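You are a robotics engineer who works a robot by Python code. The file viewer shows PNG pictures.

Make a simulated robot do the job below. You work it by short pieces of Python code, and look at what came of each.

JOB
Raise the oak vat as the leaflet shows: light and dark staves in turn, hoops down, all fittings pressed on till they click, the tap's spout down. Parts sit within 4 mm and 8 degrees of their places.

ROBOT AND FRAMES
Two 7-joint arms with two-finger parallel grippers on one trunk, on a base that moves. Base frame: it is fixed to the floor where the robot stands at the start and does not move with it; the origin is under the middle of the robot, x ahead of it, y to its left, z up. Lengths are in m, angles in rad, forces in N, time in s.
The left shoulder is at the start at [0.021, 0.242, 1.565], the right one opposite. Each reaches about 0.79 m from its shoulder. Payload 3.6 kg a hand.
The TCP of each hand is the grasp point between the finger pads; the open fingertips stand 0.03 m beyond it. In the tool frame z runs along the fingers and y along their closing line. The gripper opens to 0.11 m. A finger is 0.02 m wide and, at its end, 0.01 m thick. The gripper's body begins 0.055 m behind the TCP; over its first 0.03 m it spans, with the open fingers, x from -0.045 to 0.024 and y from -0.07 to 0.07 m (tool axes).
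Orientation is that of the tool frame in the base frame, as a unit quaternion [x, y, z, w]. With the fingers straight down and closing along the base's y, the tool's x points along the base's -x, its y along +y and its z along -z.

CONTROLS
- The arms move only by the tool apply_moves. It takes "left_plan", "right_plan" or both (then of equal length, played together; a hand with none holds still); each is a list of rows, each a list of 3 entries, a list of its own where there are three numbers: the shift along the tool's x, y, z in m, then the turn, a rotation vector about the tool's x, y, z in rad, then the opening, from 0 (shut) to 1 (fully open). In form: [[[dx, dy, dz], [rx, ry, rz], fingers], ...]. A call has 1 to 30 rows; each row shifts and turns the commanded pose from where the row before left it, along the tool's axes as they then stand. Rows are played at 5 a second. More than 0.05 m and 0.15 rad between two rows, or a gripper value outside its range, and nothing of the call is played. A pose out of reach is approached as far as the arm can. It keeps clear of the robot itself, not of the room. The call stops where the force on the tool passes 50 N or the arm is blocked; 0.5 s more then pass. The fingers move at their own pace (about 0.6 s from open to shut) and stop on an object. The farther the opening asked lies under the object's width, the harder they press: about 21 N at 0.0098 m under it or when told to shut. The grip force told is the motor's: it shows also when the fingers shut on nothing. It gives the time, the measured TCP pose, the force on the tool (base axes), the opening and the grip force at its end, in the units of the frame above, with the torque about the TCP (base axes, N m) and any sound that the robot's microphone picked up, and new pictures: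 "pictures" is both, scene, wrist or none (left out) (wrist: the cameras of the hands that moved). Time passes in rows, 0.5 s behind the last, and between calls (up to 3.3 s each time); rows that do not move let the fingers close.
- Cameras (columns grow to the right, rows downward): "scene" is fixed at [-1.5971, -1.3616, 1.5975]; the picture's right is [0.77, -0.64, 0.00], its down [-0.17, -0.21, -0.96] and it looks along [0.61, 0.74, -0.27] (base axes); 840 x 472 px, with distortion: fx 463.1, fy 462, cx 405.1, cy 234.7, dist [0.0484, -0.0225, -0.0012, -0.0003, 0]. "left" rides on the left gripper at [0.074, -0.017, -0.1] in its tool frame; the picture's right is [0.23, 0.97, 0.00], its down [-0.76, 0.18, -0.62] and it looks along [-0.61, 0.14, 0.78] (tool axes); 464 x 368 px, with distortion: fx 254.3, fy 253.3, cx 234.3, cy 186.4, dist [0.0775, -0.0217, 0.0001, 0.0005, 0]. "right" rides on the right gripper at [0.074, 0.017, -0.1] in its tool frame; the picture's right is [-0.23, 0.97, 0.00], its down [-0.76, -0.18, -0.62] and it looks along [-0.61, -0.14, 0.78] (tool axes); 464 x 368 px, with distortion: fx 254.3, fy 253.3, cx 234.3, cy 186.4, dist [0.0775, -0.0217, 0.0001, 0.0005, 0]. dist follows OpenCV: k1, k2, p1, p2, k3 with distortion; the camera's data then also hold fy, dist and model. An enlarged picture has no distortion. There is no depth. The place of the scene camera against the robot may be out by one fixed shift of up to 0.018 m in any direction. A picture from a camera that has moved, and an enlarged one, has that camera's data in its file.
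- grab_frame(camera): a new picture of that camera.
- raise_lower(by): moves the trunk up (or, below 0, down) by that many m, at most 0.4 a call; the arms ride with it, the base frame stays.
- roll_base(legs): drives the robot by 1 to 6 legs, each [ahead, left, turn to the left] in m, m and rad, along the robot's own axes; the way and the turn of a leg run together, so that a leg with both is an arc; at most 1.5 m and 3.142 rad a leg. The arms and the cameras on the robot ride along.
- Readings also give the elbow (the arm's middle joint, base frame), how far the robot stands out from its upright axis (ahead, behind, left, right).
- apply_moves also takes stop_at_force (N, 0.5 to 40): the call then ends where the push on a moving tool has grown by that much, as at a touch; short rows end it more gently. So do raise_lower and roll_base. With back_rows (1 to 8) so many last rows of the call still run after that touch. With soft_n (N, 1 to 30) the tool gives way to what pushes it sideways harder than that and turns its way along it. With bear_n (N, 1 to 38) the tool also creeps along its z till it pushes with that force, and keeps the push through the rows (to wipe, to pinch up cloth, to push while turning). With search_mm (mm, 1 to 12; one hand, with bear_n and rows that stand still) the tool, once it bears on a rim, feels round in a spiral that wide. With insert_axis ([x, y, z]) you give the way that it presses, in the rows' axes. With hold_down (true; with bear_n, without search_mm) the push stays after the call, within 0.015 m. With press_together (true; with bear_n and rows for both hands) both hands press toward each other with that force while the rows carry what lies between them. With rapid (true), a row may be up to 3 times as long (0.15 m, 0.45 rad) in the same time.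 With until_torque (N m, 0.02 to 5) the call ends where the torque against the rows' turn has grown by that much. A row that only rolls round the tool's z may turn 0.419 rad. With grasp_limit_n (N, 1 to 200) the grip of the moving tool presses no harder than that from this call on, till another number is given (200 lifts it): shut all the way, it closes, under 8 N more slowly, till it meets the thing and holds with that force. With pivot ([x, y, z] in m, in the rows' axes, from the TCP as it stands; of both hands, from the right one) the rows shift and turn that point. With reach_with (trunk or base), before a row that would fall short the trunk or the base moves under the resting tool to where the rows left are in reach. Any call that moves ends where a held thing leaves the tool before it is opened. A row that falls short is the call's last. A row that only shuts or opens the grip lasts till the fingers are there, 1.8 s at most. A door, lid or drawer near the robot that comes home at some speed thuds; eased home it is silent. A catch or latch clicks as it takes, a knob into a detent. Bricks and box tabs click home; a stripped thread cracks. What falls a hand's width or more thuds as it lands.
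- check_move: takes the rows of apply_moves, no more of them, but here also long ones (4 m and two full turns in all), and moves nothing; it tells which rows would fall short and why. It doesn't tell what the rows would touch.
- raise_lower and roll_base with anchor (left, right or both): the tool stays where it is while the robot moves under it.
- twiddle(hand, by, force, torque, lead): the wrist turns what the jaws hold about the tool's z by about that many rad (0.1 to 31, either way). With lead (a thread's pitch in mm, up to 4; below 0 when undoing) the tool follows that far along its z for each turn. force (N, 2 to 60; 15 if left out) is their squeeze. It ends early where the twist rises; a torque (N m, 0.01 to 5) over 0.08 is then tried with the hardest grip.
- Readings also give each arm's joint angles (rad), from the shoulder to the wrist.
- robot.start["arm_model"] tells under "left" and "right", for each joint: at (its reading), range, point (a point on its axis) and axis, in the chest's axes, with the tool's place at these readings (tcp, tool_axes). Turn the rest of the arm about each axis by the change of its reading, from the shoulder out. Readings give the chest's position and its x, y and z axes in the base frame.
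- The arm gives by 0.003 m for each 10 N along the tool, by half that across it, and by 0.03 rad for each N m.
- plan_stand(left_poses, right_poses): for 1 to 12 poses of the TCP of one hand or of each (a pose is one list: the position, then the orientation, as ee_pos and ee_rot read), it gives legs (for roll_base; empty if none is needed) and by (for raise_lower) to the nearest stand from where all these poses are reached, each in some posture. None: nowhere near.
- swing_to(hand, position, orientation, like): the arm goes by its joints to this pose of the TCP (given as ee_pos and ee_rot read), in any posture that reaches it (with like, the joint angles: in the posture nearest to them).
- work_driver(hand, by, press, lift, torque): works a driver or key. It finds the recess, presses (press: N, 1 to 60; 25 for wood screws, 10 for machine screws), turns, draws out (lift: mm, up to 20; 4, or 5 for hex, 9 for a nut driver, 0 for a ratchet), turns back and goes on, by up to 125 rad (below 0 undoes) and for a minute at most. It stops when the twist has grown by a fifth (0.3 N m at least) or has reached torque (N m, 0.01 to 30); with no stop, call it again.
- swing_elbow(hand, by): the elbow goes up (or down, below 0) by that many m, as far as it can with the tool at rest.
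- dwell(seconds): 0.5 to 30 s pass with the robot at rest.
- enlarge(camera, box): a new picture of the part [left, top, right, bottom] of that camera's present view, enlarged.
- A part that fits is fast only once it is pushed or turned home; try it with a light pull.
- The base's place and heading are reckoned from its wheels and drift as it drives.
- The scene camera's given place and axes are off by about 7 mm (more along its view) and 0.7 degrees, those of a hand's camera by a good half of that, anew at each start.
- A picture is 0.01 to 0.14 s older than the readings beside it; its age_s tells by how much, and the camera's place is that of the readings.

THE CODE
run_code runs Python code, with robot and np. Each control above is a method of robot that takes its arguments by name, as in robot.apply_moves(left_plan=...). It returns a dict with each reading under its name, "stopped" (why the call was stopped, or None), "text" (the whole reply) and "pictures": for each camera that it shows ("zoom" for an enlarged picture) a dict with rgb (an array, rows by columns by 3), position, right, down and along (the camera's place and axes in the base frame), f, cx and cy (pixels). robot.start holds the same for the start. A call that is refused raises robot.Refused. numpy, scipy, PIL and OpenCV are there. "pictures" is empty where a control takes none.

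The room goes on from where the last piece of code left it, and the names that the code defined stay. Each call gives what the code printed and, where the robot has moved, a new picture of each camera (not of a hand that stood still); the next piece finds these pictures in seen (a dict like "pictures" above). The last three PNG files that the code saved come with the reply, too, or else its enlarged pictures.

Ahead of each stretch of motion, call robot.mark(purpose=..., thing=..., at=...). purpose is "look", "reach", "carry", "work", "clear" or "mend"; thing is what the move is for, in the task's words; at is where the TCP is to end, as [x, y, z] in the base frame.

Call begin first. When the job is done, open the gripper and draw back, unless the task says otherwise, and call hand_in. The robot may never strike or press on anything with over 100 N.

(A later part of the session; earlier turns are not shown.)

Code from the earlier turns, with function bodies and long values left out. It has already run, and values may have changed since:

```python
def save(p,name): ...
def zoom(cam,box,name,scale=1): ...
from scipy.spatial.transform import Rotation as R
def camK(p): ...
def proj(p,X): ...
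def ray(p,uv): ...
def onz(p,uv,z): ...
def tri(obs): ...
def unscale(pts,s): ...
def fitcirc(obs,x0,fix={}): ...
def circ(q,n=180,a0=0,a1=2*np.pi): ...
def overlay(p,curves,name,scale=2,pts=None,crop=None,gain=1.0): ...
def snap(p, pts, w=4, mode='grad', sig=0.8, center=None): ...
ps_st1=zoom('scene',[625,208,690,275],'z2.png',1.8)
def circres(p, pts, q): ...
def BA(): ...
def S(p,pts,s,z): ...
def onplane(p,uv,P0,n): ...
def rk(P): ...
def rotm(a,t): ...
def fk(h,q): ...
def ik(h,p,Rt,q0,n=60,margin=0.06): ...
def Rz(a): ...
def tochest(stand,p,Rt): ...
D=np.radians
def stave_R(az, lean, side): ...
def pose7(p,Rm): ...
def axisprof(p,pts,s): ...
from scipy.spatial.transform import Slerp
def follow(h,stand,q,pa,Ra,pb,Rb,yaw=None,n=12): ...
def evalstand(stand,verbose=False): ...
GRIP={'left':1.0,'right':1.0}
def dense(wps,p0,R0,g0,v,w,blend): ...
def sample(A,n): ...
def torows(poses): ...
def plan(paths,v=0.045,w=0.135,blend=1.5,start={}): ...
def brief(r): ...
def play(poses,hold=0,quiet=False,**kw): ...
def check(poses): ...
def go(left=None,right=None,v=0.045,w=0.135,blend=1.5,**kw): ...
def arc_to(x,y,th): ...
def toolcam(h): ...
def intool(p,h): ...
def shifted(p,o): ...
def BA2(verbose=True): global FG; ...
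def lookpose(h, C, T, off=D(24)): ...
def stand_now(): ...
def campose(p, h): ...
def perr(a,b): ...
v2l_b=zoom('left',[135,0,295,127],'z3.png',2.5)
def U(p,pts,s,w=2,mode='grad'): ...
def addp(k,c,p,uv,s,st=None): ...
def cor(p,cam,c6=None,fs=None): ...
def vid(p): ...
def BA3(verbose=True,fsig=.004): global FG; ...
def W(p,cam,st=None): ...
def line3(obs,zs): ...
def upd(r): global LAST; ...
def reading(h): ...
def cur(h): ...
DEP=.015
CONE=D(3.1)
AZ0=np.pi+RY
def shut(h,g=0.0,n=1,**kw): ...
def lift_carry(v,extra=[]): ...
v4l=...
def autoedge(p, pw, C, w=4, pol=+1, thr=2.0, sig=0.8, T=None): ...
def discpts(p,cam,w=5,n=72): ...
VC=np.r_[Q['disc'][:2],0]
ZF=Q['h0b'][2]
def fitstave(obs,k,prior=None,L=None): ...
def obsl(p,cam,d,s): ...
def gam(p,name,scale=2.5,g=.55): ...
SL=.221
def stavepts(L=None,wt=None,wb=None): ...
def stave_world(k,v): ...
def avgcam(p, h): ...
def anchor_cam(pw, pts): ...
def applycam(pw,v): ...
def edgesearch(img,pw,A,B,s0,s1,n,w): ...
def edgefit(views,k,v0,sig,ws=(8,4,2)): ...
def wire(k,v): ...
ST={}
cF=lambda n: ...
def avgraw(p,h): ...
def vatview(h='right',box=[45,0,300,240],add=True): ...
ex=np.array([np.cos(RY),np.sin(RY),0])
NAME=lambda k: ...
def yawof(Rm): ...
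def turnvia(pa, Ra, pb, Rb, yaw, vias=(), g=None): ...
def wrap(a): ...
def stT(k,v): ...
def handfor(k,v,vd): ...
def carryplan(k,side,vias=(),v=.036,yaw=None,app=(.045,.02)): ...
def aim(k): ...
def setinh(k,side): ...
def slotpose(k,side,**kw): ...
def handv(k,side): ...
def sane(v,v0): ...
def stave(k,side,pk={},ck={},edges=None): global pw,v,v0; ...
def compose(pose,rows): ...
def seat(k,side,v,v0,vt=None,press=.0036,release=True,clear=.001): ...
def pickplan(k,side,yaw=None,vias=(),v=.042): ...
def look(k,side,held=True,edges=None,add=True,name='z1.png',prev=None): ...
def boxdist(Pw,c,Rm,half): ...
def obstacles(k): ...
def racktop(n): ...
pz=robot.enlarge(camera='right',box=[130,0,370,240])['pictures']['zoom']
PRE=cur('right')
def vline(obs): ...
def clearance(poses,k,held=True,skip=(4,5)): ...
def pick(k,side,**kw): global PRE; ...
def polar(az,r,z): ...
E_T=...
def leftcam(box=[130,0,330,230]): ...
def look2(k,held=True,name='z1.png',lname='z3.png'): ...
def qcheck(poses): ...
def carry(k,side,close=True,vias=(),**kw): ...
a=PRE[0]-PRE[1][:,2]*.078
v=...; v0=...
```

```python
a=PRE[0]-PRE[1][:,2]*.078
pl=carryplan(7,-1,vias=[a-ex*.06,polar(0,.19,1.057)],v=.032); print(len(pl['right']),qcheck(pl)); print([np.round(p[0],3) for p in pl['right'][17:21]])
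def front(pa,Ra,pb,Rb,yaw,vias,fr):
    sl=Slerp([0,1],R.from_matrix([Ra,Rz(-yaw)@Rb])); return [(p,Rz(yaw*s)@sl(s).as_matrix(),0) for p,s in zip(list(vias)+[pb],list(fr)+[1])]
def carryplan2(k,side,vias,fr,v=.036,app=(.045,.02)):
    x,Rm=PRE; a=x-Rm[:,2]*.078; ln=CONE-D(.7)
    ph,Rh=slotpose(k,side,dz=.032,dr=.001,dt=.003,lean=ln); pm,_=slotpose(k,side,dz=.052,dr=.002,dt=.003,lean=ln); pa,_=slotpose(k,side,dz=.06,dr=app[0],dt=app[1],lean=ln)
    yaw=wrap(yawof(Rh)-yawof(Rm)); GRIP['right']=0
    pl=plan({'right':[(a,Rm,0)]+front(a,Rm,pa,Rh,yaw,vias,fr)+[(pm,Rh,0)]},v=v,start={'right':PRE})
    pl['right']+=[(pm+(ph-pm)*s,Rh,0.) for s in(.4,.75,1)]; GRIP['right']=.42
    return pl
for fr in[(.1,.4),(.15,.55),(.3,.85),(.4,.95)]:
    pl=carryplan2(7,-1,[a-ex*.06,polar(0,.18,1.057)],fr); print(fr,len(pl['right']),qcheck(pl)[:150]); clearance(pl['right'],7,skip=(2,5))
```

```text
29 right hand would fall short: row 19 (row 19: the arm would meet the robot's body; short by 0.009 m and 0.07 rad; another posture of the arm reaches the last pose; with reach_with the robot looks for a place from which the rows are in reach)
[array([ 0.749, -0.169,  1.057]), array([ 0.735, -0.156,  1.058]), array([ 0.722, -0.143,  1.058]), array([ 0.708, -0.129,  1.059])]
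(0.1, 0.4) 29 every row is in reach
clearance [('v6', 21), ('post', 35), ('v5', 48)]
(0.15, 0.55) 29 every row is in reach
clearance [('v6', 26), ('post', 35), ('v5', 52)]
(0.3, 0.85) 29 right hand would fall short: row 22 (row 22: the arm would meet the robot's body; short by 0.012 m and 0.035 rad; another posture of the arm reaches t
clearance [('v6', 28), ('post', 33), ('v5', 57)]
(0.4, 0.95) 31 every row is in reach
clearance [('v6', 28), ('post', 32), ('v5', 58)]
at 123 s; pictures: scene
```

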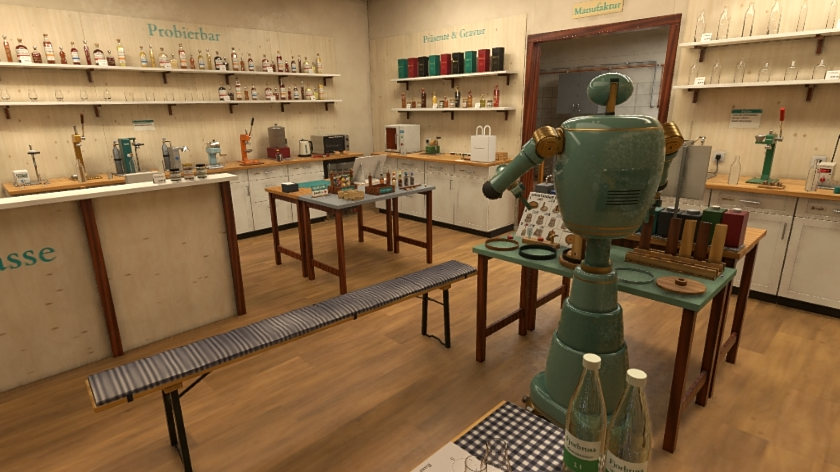

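```python
def docarry(k,side,pl):
    r=shut('right'); print('width',r['right_gripper_width'],r['right_ft_force'],r['right_moment'])
    if not .014<r['right_gripper_width']<.018: return False
    robot.mark(purpose='carry',thing=NAME(k),at=list(map(float,slotpose(k,side)[0])))
    r=play(pl,hold=1,pictures='wrist'); print(r['right_elbow']); return not r['stopped']
pl=carryplan2(7,-1,[a-ex*.06,polar(0,.18,1.057)],(.15,.55))
if docarry(7,-1,pl): v,v0,pw=look2(7)
```

```text
width 0.0163 [-1.3, -0.4, 1.1] [-0.04, 0.1, 0.02]
t=130.3 stopped=None
 left p=[0.3655 0.049  1.0855] F=[-0.6, 0.9, -0.4] M=[0.03, 0.0, -0.02] w=0.1097 gf=0.0 q=[ 0.46  0.69 -0.48  1.67  1.99 -1.82 -0.62]
 right p=[ 0.6444 -0.1298  1.0306] F=[0.1, 0.0, -1.6] M=[0.01, -0.04, 0.04] w=0.0163 gf=21.0 q=[ 0.42 -0.18 -0.21  1.5   2.12  2.42  1.16] 
 right joints allow a turn about the tool's z of: [0.0, -4.712]
 err right [ 0.8  1.  -0.6] mm [0.01 0.31 0.11] deg; rows 29
[0.5201, -0.388, 1.1519]
by hand:   [ 1.33  4.05 31.35] [0.18 0.95 0.11] top dt 3.3528520976034653
stave 7: foot dr,dt,dz [ 1.84  4.21 31.59] rot n,t,z [ 0.16  1.02 -1.55] top dr,dt [5.78 3.91] rms 0.53
at 130 s; pictures: scene, right, z1.png, z3.png
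```

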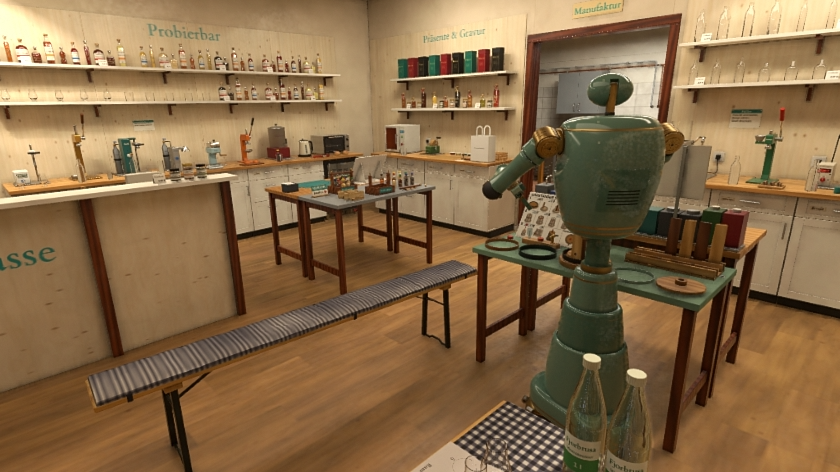

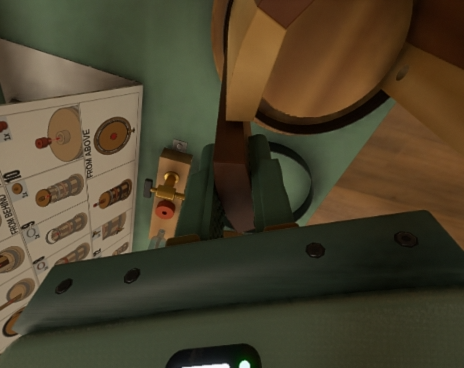

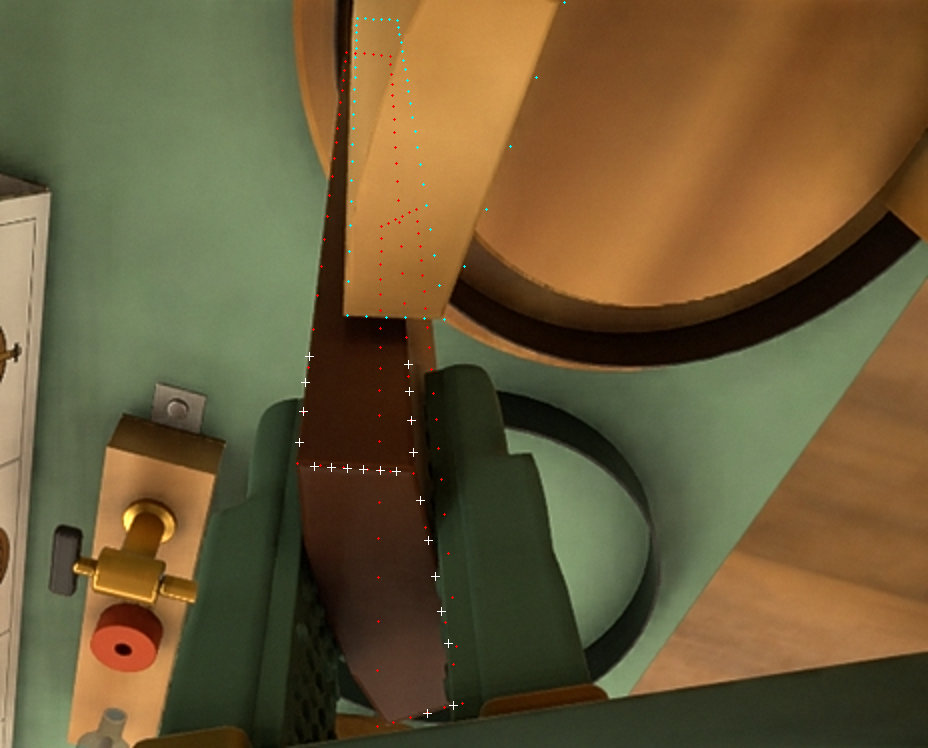

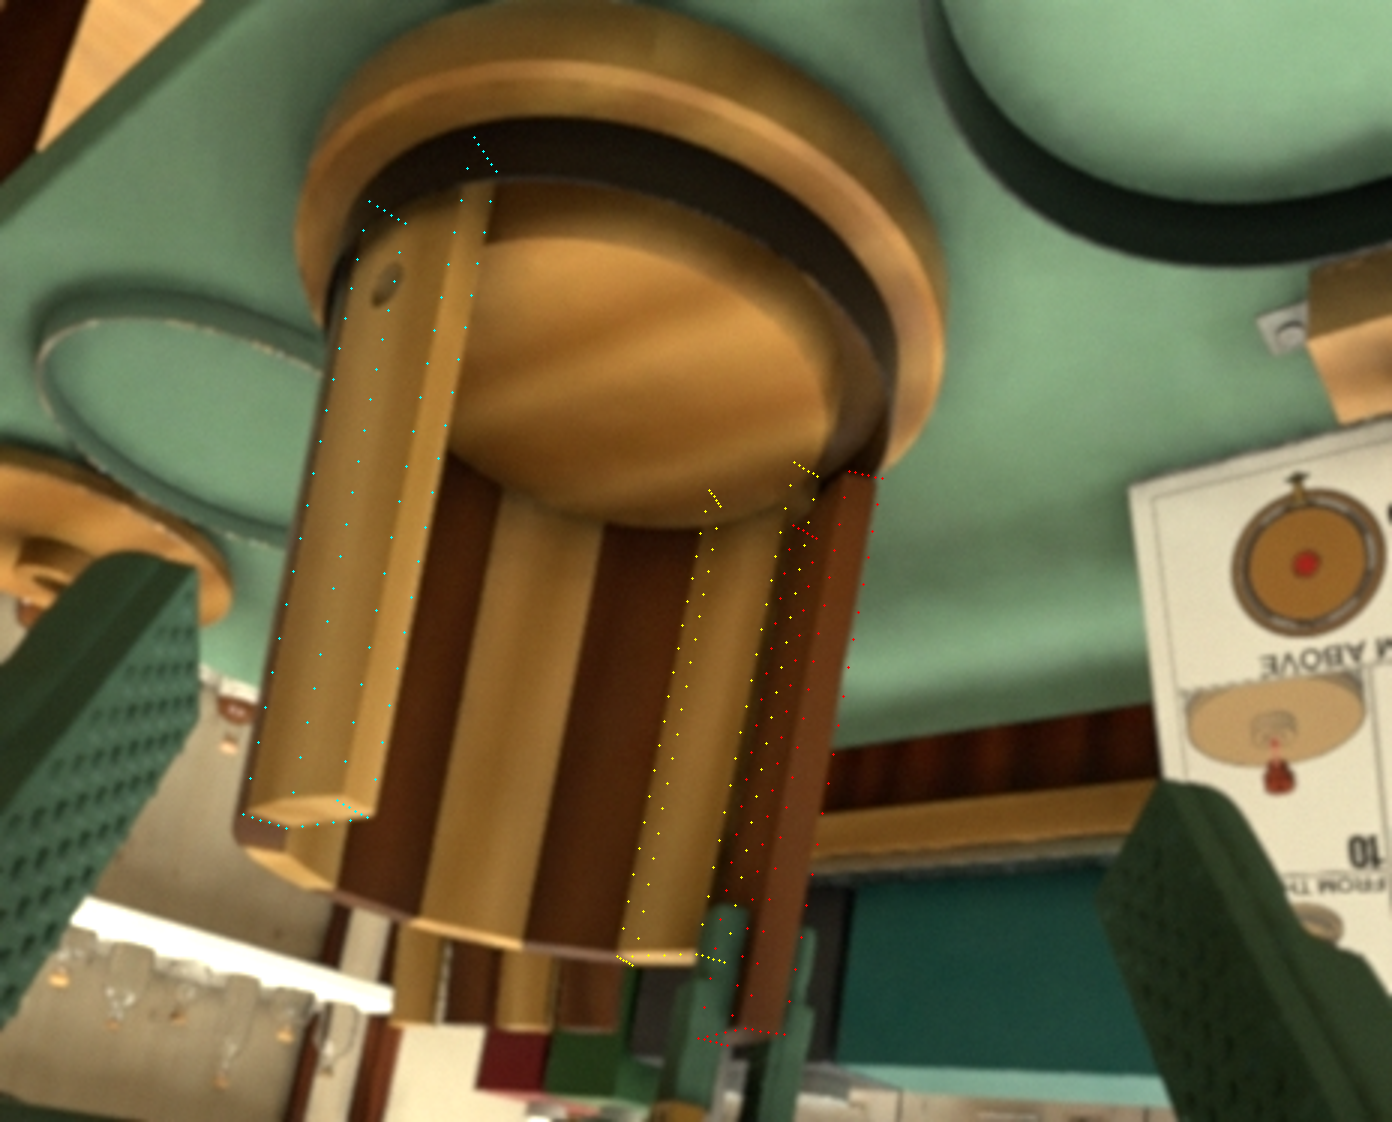

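```python
VT2=np.array([0,.0005,0,D(-.1),0,0])
vv=v0.copy(); vv[1]=(v[1]+v0[1])/2
if seat(7,-1,vv,v0,vt=VT2):
    ST[7],_,pw=look2(7,held=False)
```

```text
aim 0.5 -0.1
touch at dz -1.0 mm [-0.4, 1.0, -1.5] [0.12, 0.06, -0.01] stopped in row 8 (right hand): the force now [ 0.8 -0.4 -1. ] [-0.49 -0.06  0.1 ]
pressed 0 [0.3, 0.5, 1.2] [0.25, -0.18, 0.01]
after release, against command (array([-0.5, -1.6, -1.1]), array([ 0.18, -0.09,  0.12]))
stave 7: foot dr,dt,dz [-0.43 -0.7   1.12] rot n,t,z [ 0.01 -0.02  2.03] top dr,dt [-0.51 -1.16] rms 0.86
at 135 s; pictures: scene, right, z1.png, z3.png
```

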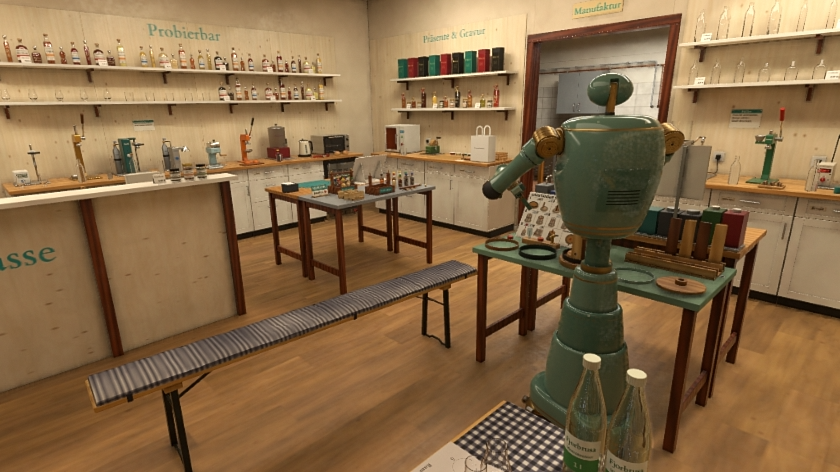

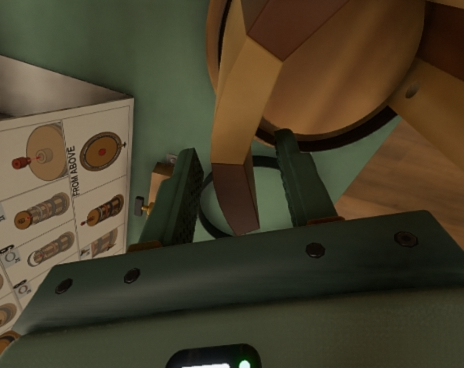

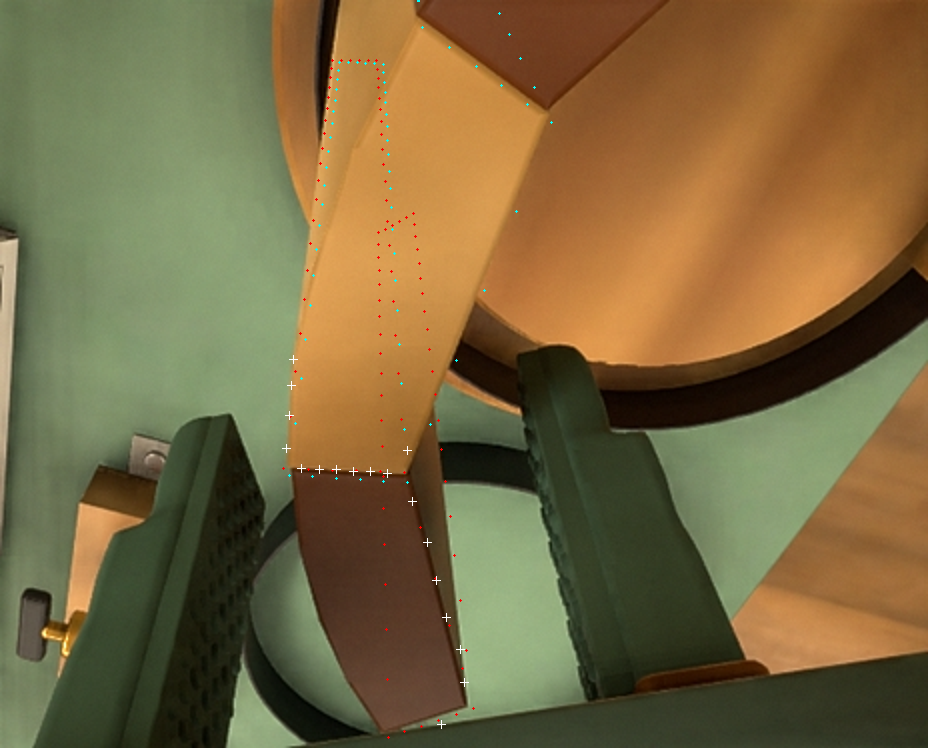

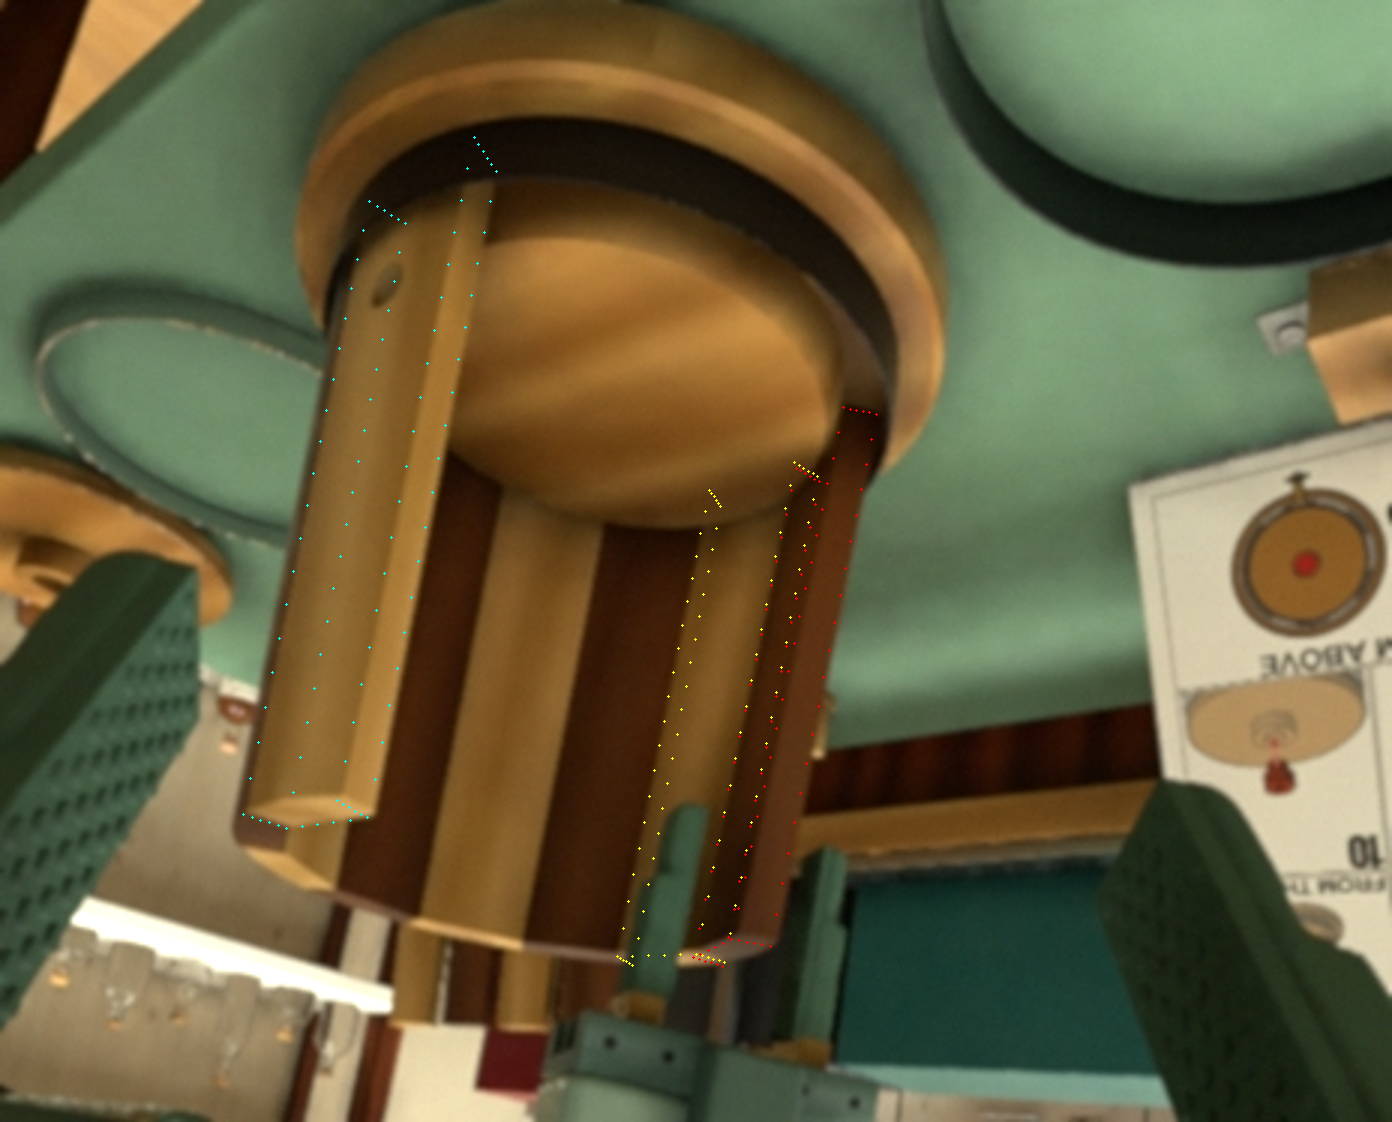

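```python
ZTOP=ZF+SL
def topfrom(k,pw,d,s=2,z=None):
    T={n:onz(pw,unscale([uv],s),ZTOP if z is None else z)[0] for n,uv in d.items()}; Pn=stave_world(k,np.zeros(6)); M=Rz(AZ0+D(30)*k)
    e={n:(M.T@(T[n]-Pn[n]))[:2]*1e3 for n in T}; print(k,{n:x.round(1) for n,x in e.items()}); return np.mean(list(e.values()),0)*1e-3
m=topfrom(7,pw,{'ticcw':(467,706),'toccw':(383,731),'ticw':(408,476),'tocw':(292,472)}); ST[7]=np.array([-.0006,m[1],0,0,(m[0]+.0006)/SL,0])
topfrom(6,pw,{'ticcw':(408,473),'toccw':(286,468),'ticw':(549,112),'tocw':(419,19)})
E_T2=[('tocw','ticw',.15,.85,6),('ticw','ticcw',.1,.85,6),('ticcw','toccw',.15,.8,4)]
def findcarry(k,vias,frs):
    for vv in(.038,.034,.03):
        for fr in frs:
            pl=carryplan2(k,-1,vias,fr,v=vv); t=qcheck(pl)
            if 'every row' in t: print(vv,fr,len(pl['right'])); return pl if clearance(pl['right'],k,skip=(2,5))>.004 else None
    print(t)
def findpick(k,side,**kw):
    global PRE
    for vv in(.042,.038,.034):
        pl,pg,Rp=pickplan(k,side,v=vv,**kw); t=qcheck(pl)
        if 'every row' in t: break
    else: print(t); return False
    if clearance(pl['right'],k,False,(1,0))<.004: return False
    robot.mark(purpose='reach',thing=NAME(k),at=list(map(float,pg)))
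    r=play(pl,pictures='wrist'); PRE=cur('right'); setinh(k,side); return not r['stopped']
if findpick(8,-1):
    a=PRE[0]-PRE[1][:,2]*.078
    pl=findcarry(8,[a-ex*.08,polar(-5,.19,1.057),polar(35,.17,1.057)],[(.1,.55,.8),(.05,.45,.75),(.15,.65,.85),(.15,.75,.95),(.05,.35,.65)])
    if pl and docarry(8,-1,pl): v,v0,pw=look2(8)
```

```text
7 {'ticcw': array([-0.2, -0.9]), 'toccw': array([-0.6, -1.3]), 'ticw': array([ 0.1, -0.1]), 'tocw': array([-0.1,  0.3])}
6 {'ticcw': array([ 0.2, -0.2]), 'toccw': array([0.5, 0.1]), 'ticw': array([0.5, 0.3]), 'tocw': array([0.5, 0.5])}
clearance [('v7', 14), ('v6', 18), ('v5', 24)]
t=140.7 stopped=None
 left p=[0.3657 0.0487 1.0856] F=[-0.2, 0.0, -0.2] M=[0.0, 0.03, -0.01] w=0.1097 gf=0.1 q=[ 0.46  0.69 -0.48  1.66  1.99 -1.82 -0.62]
 right p=[ 0.9362 -0.5199  0.9745] F=[0.0, 0.6, 0.0] M=[-0.01, -0.01, 0.01] w=0.0465 gf=0.1 q=[ 0.35  0.49  0.62  1.07  2.59  2.14 -2.23] 
 right joints allow a turn about the tool's z of: [5.585, -0.873]
 err right [-0.9 -3.   0.2] mm [ 0.27 -0.14 -0.13] deg; rows 27
in hand [2.9 1.1 0.1] [ 0.16 -0.27 -0.1 ]
0.038 (0.15, 0.75, 0.95) 27
clearance [('B5', 7), ('B3', 12), ('v7', 28)]
width 0.0159 [-1.0, -0.4, -0.5] [0.0, -0.02, -0.02]
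t=147.2 stopped=None
 left p=[0.3656 0.049  1.0854] F=[-0.3, 0.0, -0.5] M=[-0.01, 0.01, -0.02] w=0.1097 gf=0.2 q=[ 0.46  0.69 -0.48  1.67  1.99 -1.82 -0.62]
 right p=[ 0.6043 -0.1002  1.03  ] F=[-0.4, 0.3, -2.3] M=[-0.01, -0.02, -0.01] w=0.0164 gf=21.2 q=[ 0.45 -0.18 -0.35  1.43  2.24  2.36  0.84] 
 right joints allow a turn about the tool's z of: [0.0, -4.189]
 err right [-2.  -0.2 -1.3] mm [-0.22  0.29  0.01] deg; rows 27
[0.5208, -0.378, 1.1544]
by hand:   [-1.22  5.33 30.67] [0.16 1.03 0.01] top dt 4.708542207614144
stave 8: foot dr,dt,dz [-0.77  5.65 30.87] rot n,t,z [ 0.15  1.06 -1.11] top dr,dt [3.31 5.31] rms 0.35
at 147 s; pictures: scene, right, z1.png, z3.png
```

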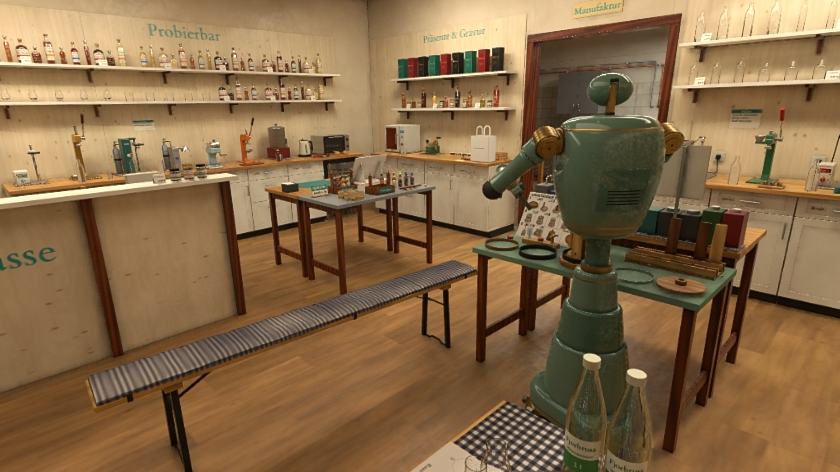

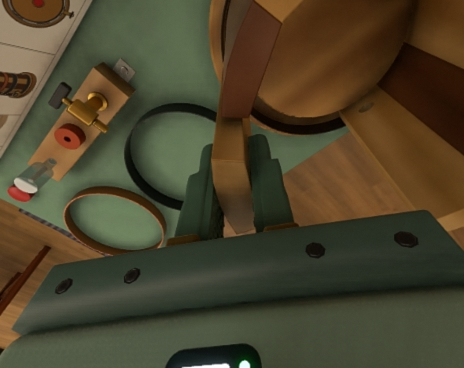

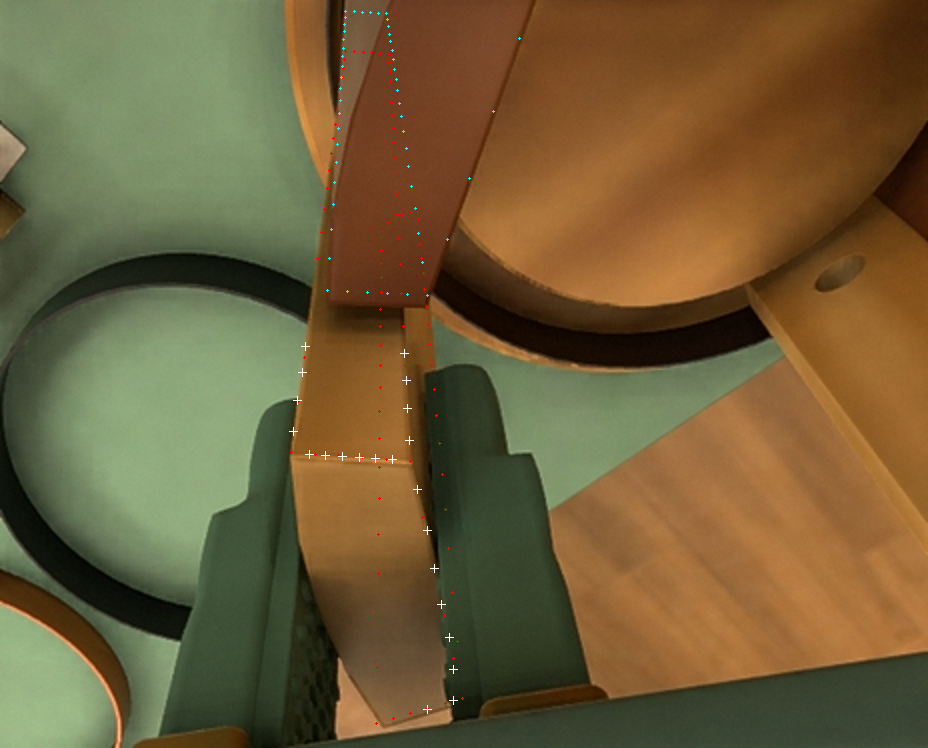

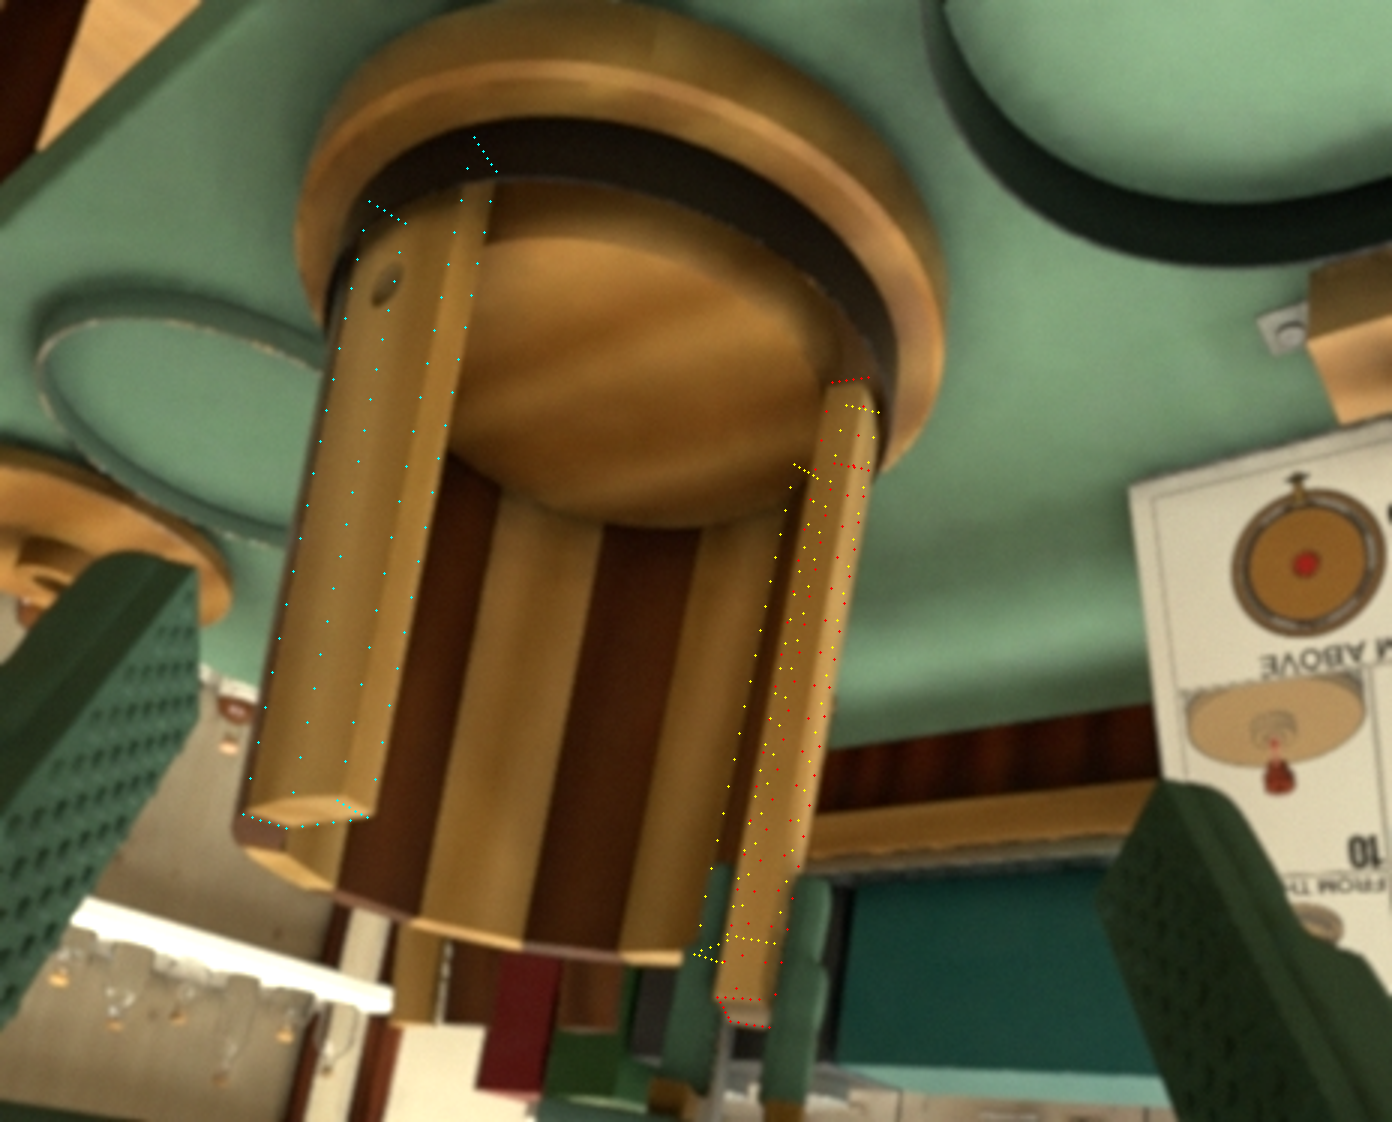

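```python
fitA=avgraw(zoom('right',[0,55,150,205],'z2.png',3),'right')
hoopA=avgraw(robot.enlarge(camera='right',box=[50,95,230,260])['pictures']['zoom'],'right'); gam(hoopA,'z4.png',2.5,.8)
vv=v0.copy(); vv[1]=(v[1]+v0[1])/2
def after2(k):
    a=robot.enlarge(camera='right',box=[150,30,370,240])['pictures']['zoom']; pw=avgcam(a,'right'); v0=np.array([-.0006,.0006,0,0,0,0])
    v,dat=edgefit([(pw,E_T2)],k,v0,np.r_[.0005,.002,.0001,D(.05),D(2),D(1)])
    overlay(pw,[wire(k,v)],'z1.png',2,np.concatenate([d[3] for d in dat]),gain=1.5); return v,pw
if seat(8,-1,vv,v0,vt=np.array([0,.0007,0,D(-.15),0,0])):
    ST[8],pw=after2(8)
```

```text
aim 0.7 -0.15
touch at dz -1.2 mm [-0.1, 0.8, -1.3] [0.05, 0.07, 0.01] stopped in row 8 (right hand): the force now [ 1.  -0.9 -1.2] [-0.28 -0.11  0.1 ]
pressed 0 [-0.4, 1.2, -0.2] [0.16, 0.09, 0.03]
after release, against command (array([-0. ,  0.5, -1.4]), array([-0.1 ,  0.05,  0.11]))
stave 8: foot dr,dt,dz [-0.57  0.15 -0.01] rot n,t,z [-0.    0.06  1.08] top dr,dt [-0.32 -0.06] rms 0.36
at 152 s; pictures: scene, right, z2.png, z4.png, z1.png
```

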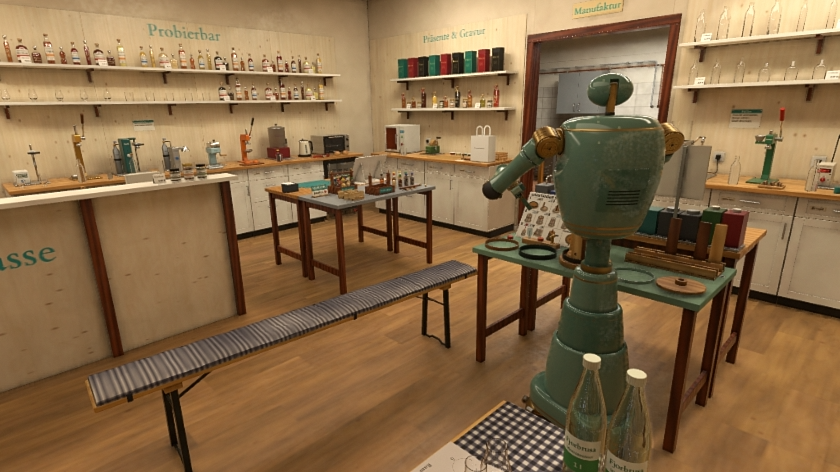

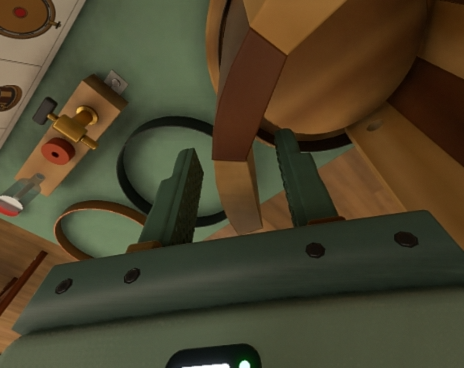

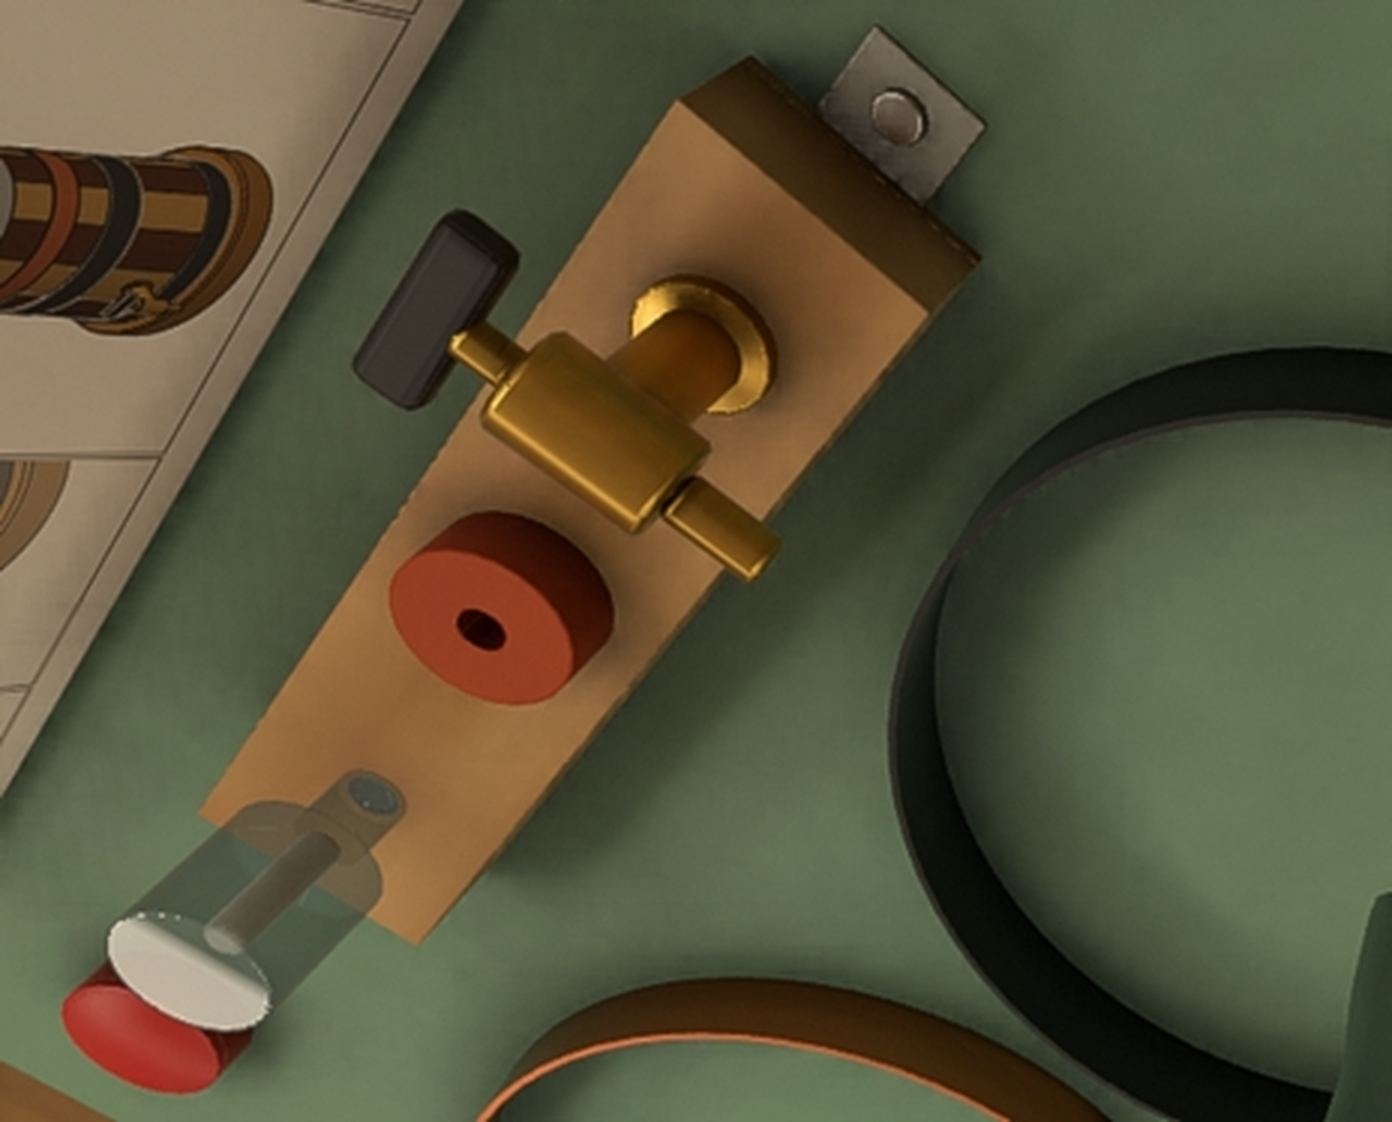

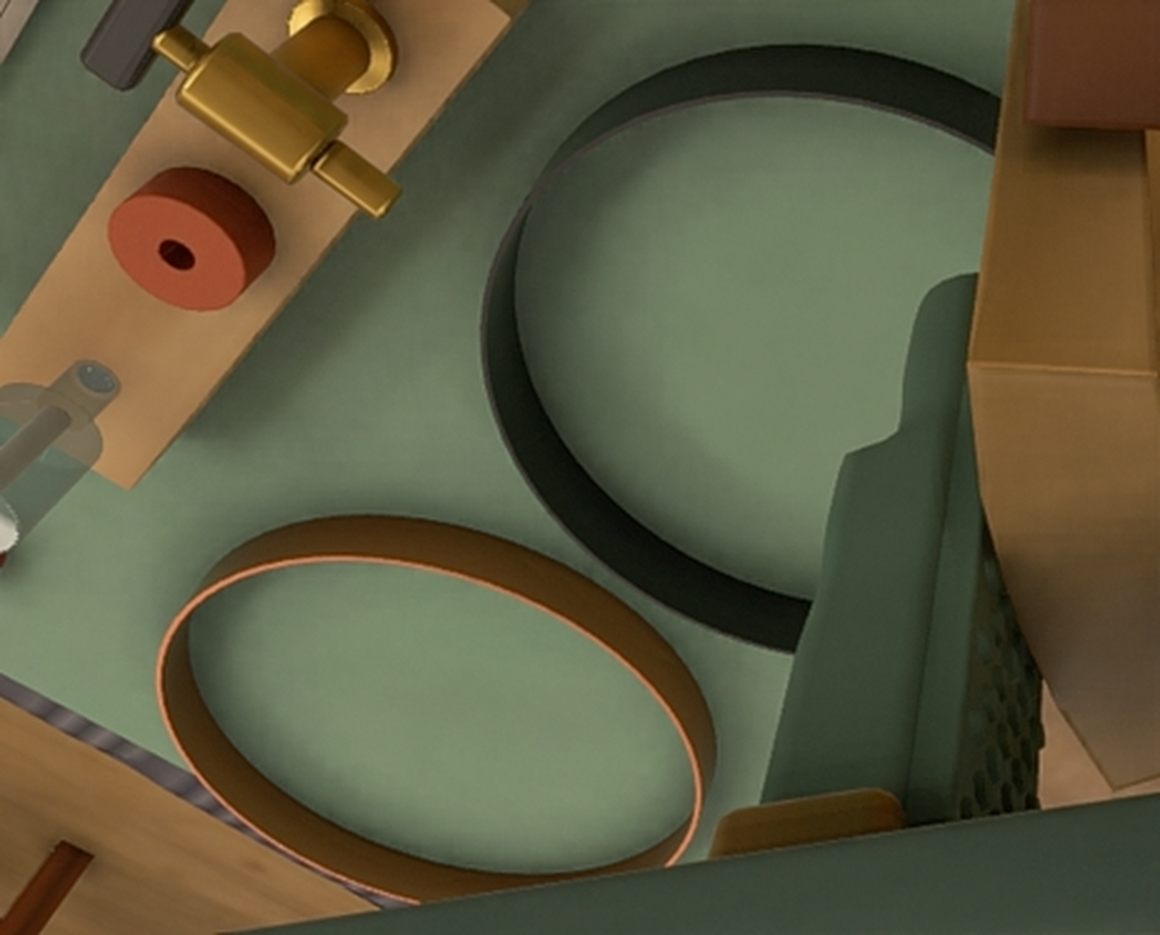

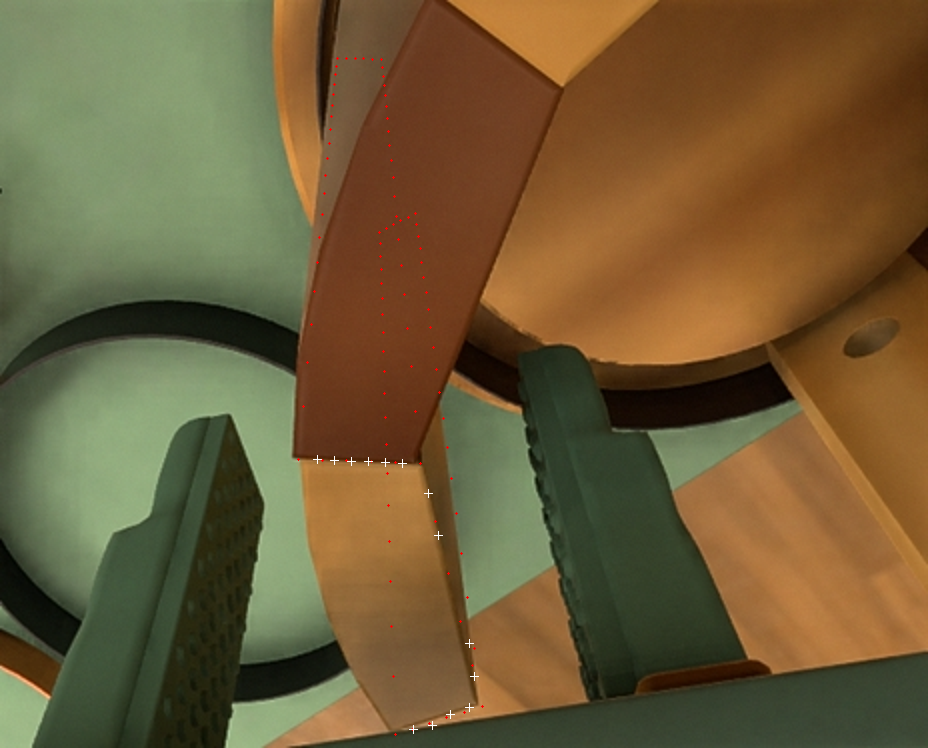

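```python
if findpick(9,-1):
    a=PRE[0]-PRE[1][:,2]*.078
    pl=findcarry(9,[a-ex*.08,polar(-5,.19,1.057),polar(35,.165,1.057),polar(70,.155,1.057)],[(.1,.6,.8,.95),(.15,.75,.95,1),(.05,.45,.7,.9),(.1,.9,1,1),(.05,.3,.55,.8)])
    if pl and docarry(9,-1,pl): v,v0,pw=look2(9)
```

```text
clearance [('post', 10), ('v8', 14), ('v7', 19)]
t=156.7 stopped=None
 left p=[0.3656 0.0489 1.0855] F=[-0.4, -0.2, 0.0] M=[0.0, -0.01, 0.0] w=0.1097 gf=0.0 q=[ 0.46  0.69 -0.48  1.67  1.99 -1.82 -0.62]
 right p=[ 0.9334 -0.4528  0.9727] F=[1.2, -0.4, 1.2] M=[0.04, -0.02, 0.03] w=0.0467 gf=0.0 q=[ 0.47  0.38  0.59  1.04  2.46  2.12 -2.17] 
 right joints allow a turn about the tool's z of: [5.411, -1.047]
 err right [ 0.2  0.7 -0.7] mm [ 0.18 -0.2  -0.1 ] deg; rows 23
in hand [-0.7 -0.3 -0.7] [ 0.21 -0.18 -0.08]
0.038 (0.1, 0.9, 1, 1) 29
clearance [('post', 11), ('v8', 25), ('v7', 32)]
width 0.0163 [-0.8, -0.6, 1.4] [-0.01, 0.11, -0.01]
t=163.3 stopped=None
 left p=[0.3654 0.0491 1.0854] F=[0.0, 0.3, 0.3] M=[-0.03, -0.02, 0.01] w=0.1097 gf=0.0 q=[ 0.46  0.69 -0.48  1.67  1.99 -1.83 -0.62]
 right p=[ 0.5634 -0.0961  1.0296] F=[0.2, -0.6, -0.8] M=[0.0, 0.02, 0.0] w=0.0163 gf=21.0 q=[ 0.45 -0.14 -0.51  1.46  2.36  2.38  0.48] 
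 right joints allow a turn about the tool's z of: [0.175, -3.84]
 err right [-1.  -0.9 -0.4] mm [0.01 0.15 0.05] deg; rows 29
[0.5254, -0.3847, 1.1527]
by hand:   [ 0.23  4.61 31.56] [0.15 0.68 0.05] top dt 4.035833351248341
stave 9: foot dr,dt,dz [ 0.39  4.61 31.64] rot n,t,z [ 0.13  0.84 -1.06] top dr,dt [3.63 4.34] rms 0.51
at 163 s; pictures: scene, right, z1.png, z3.png
```

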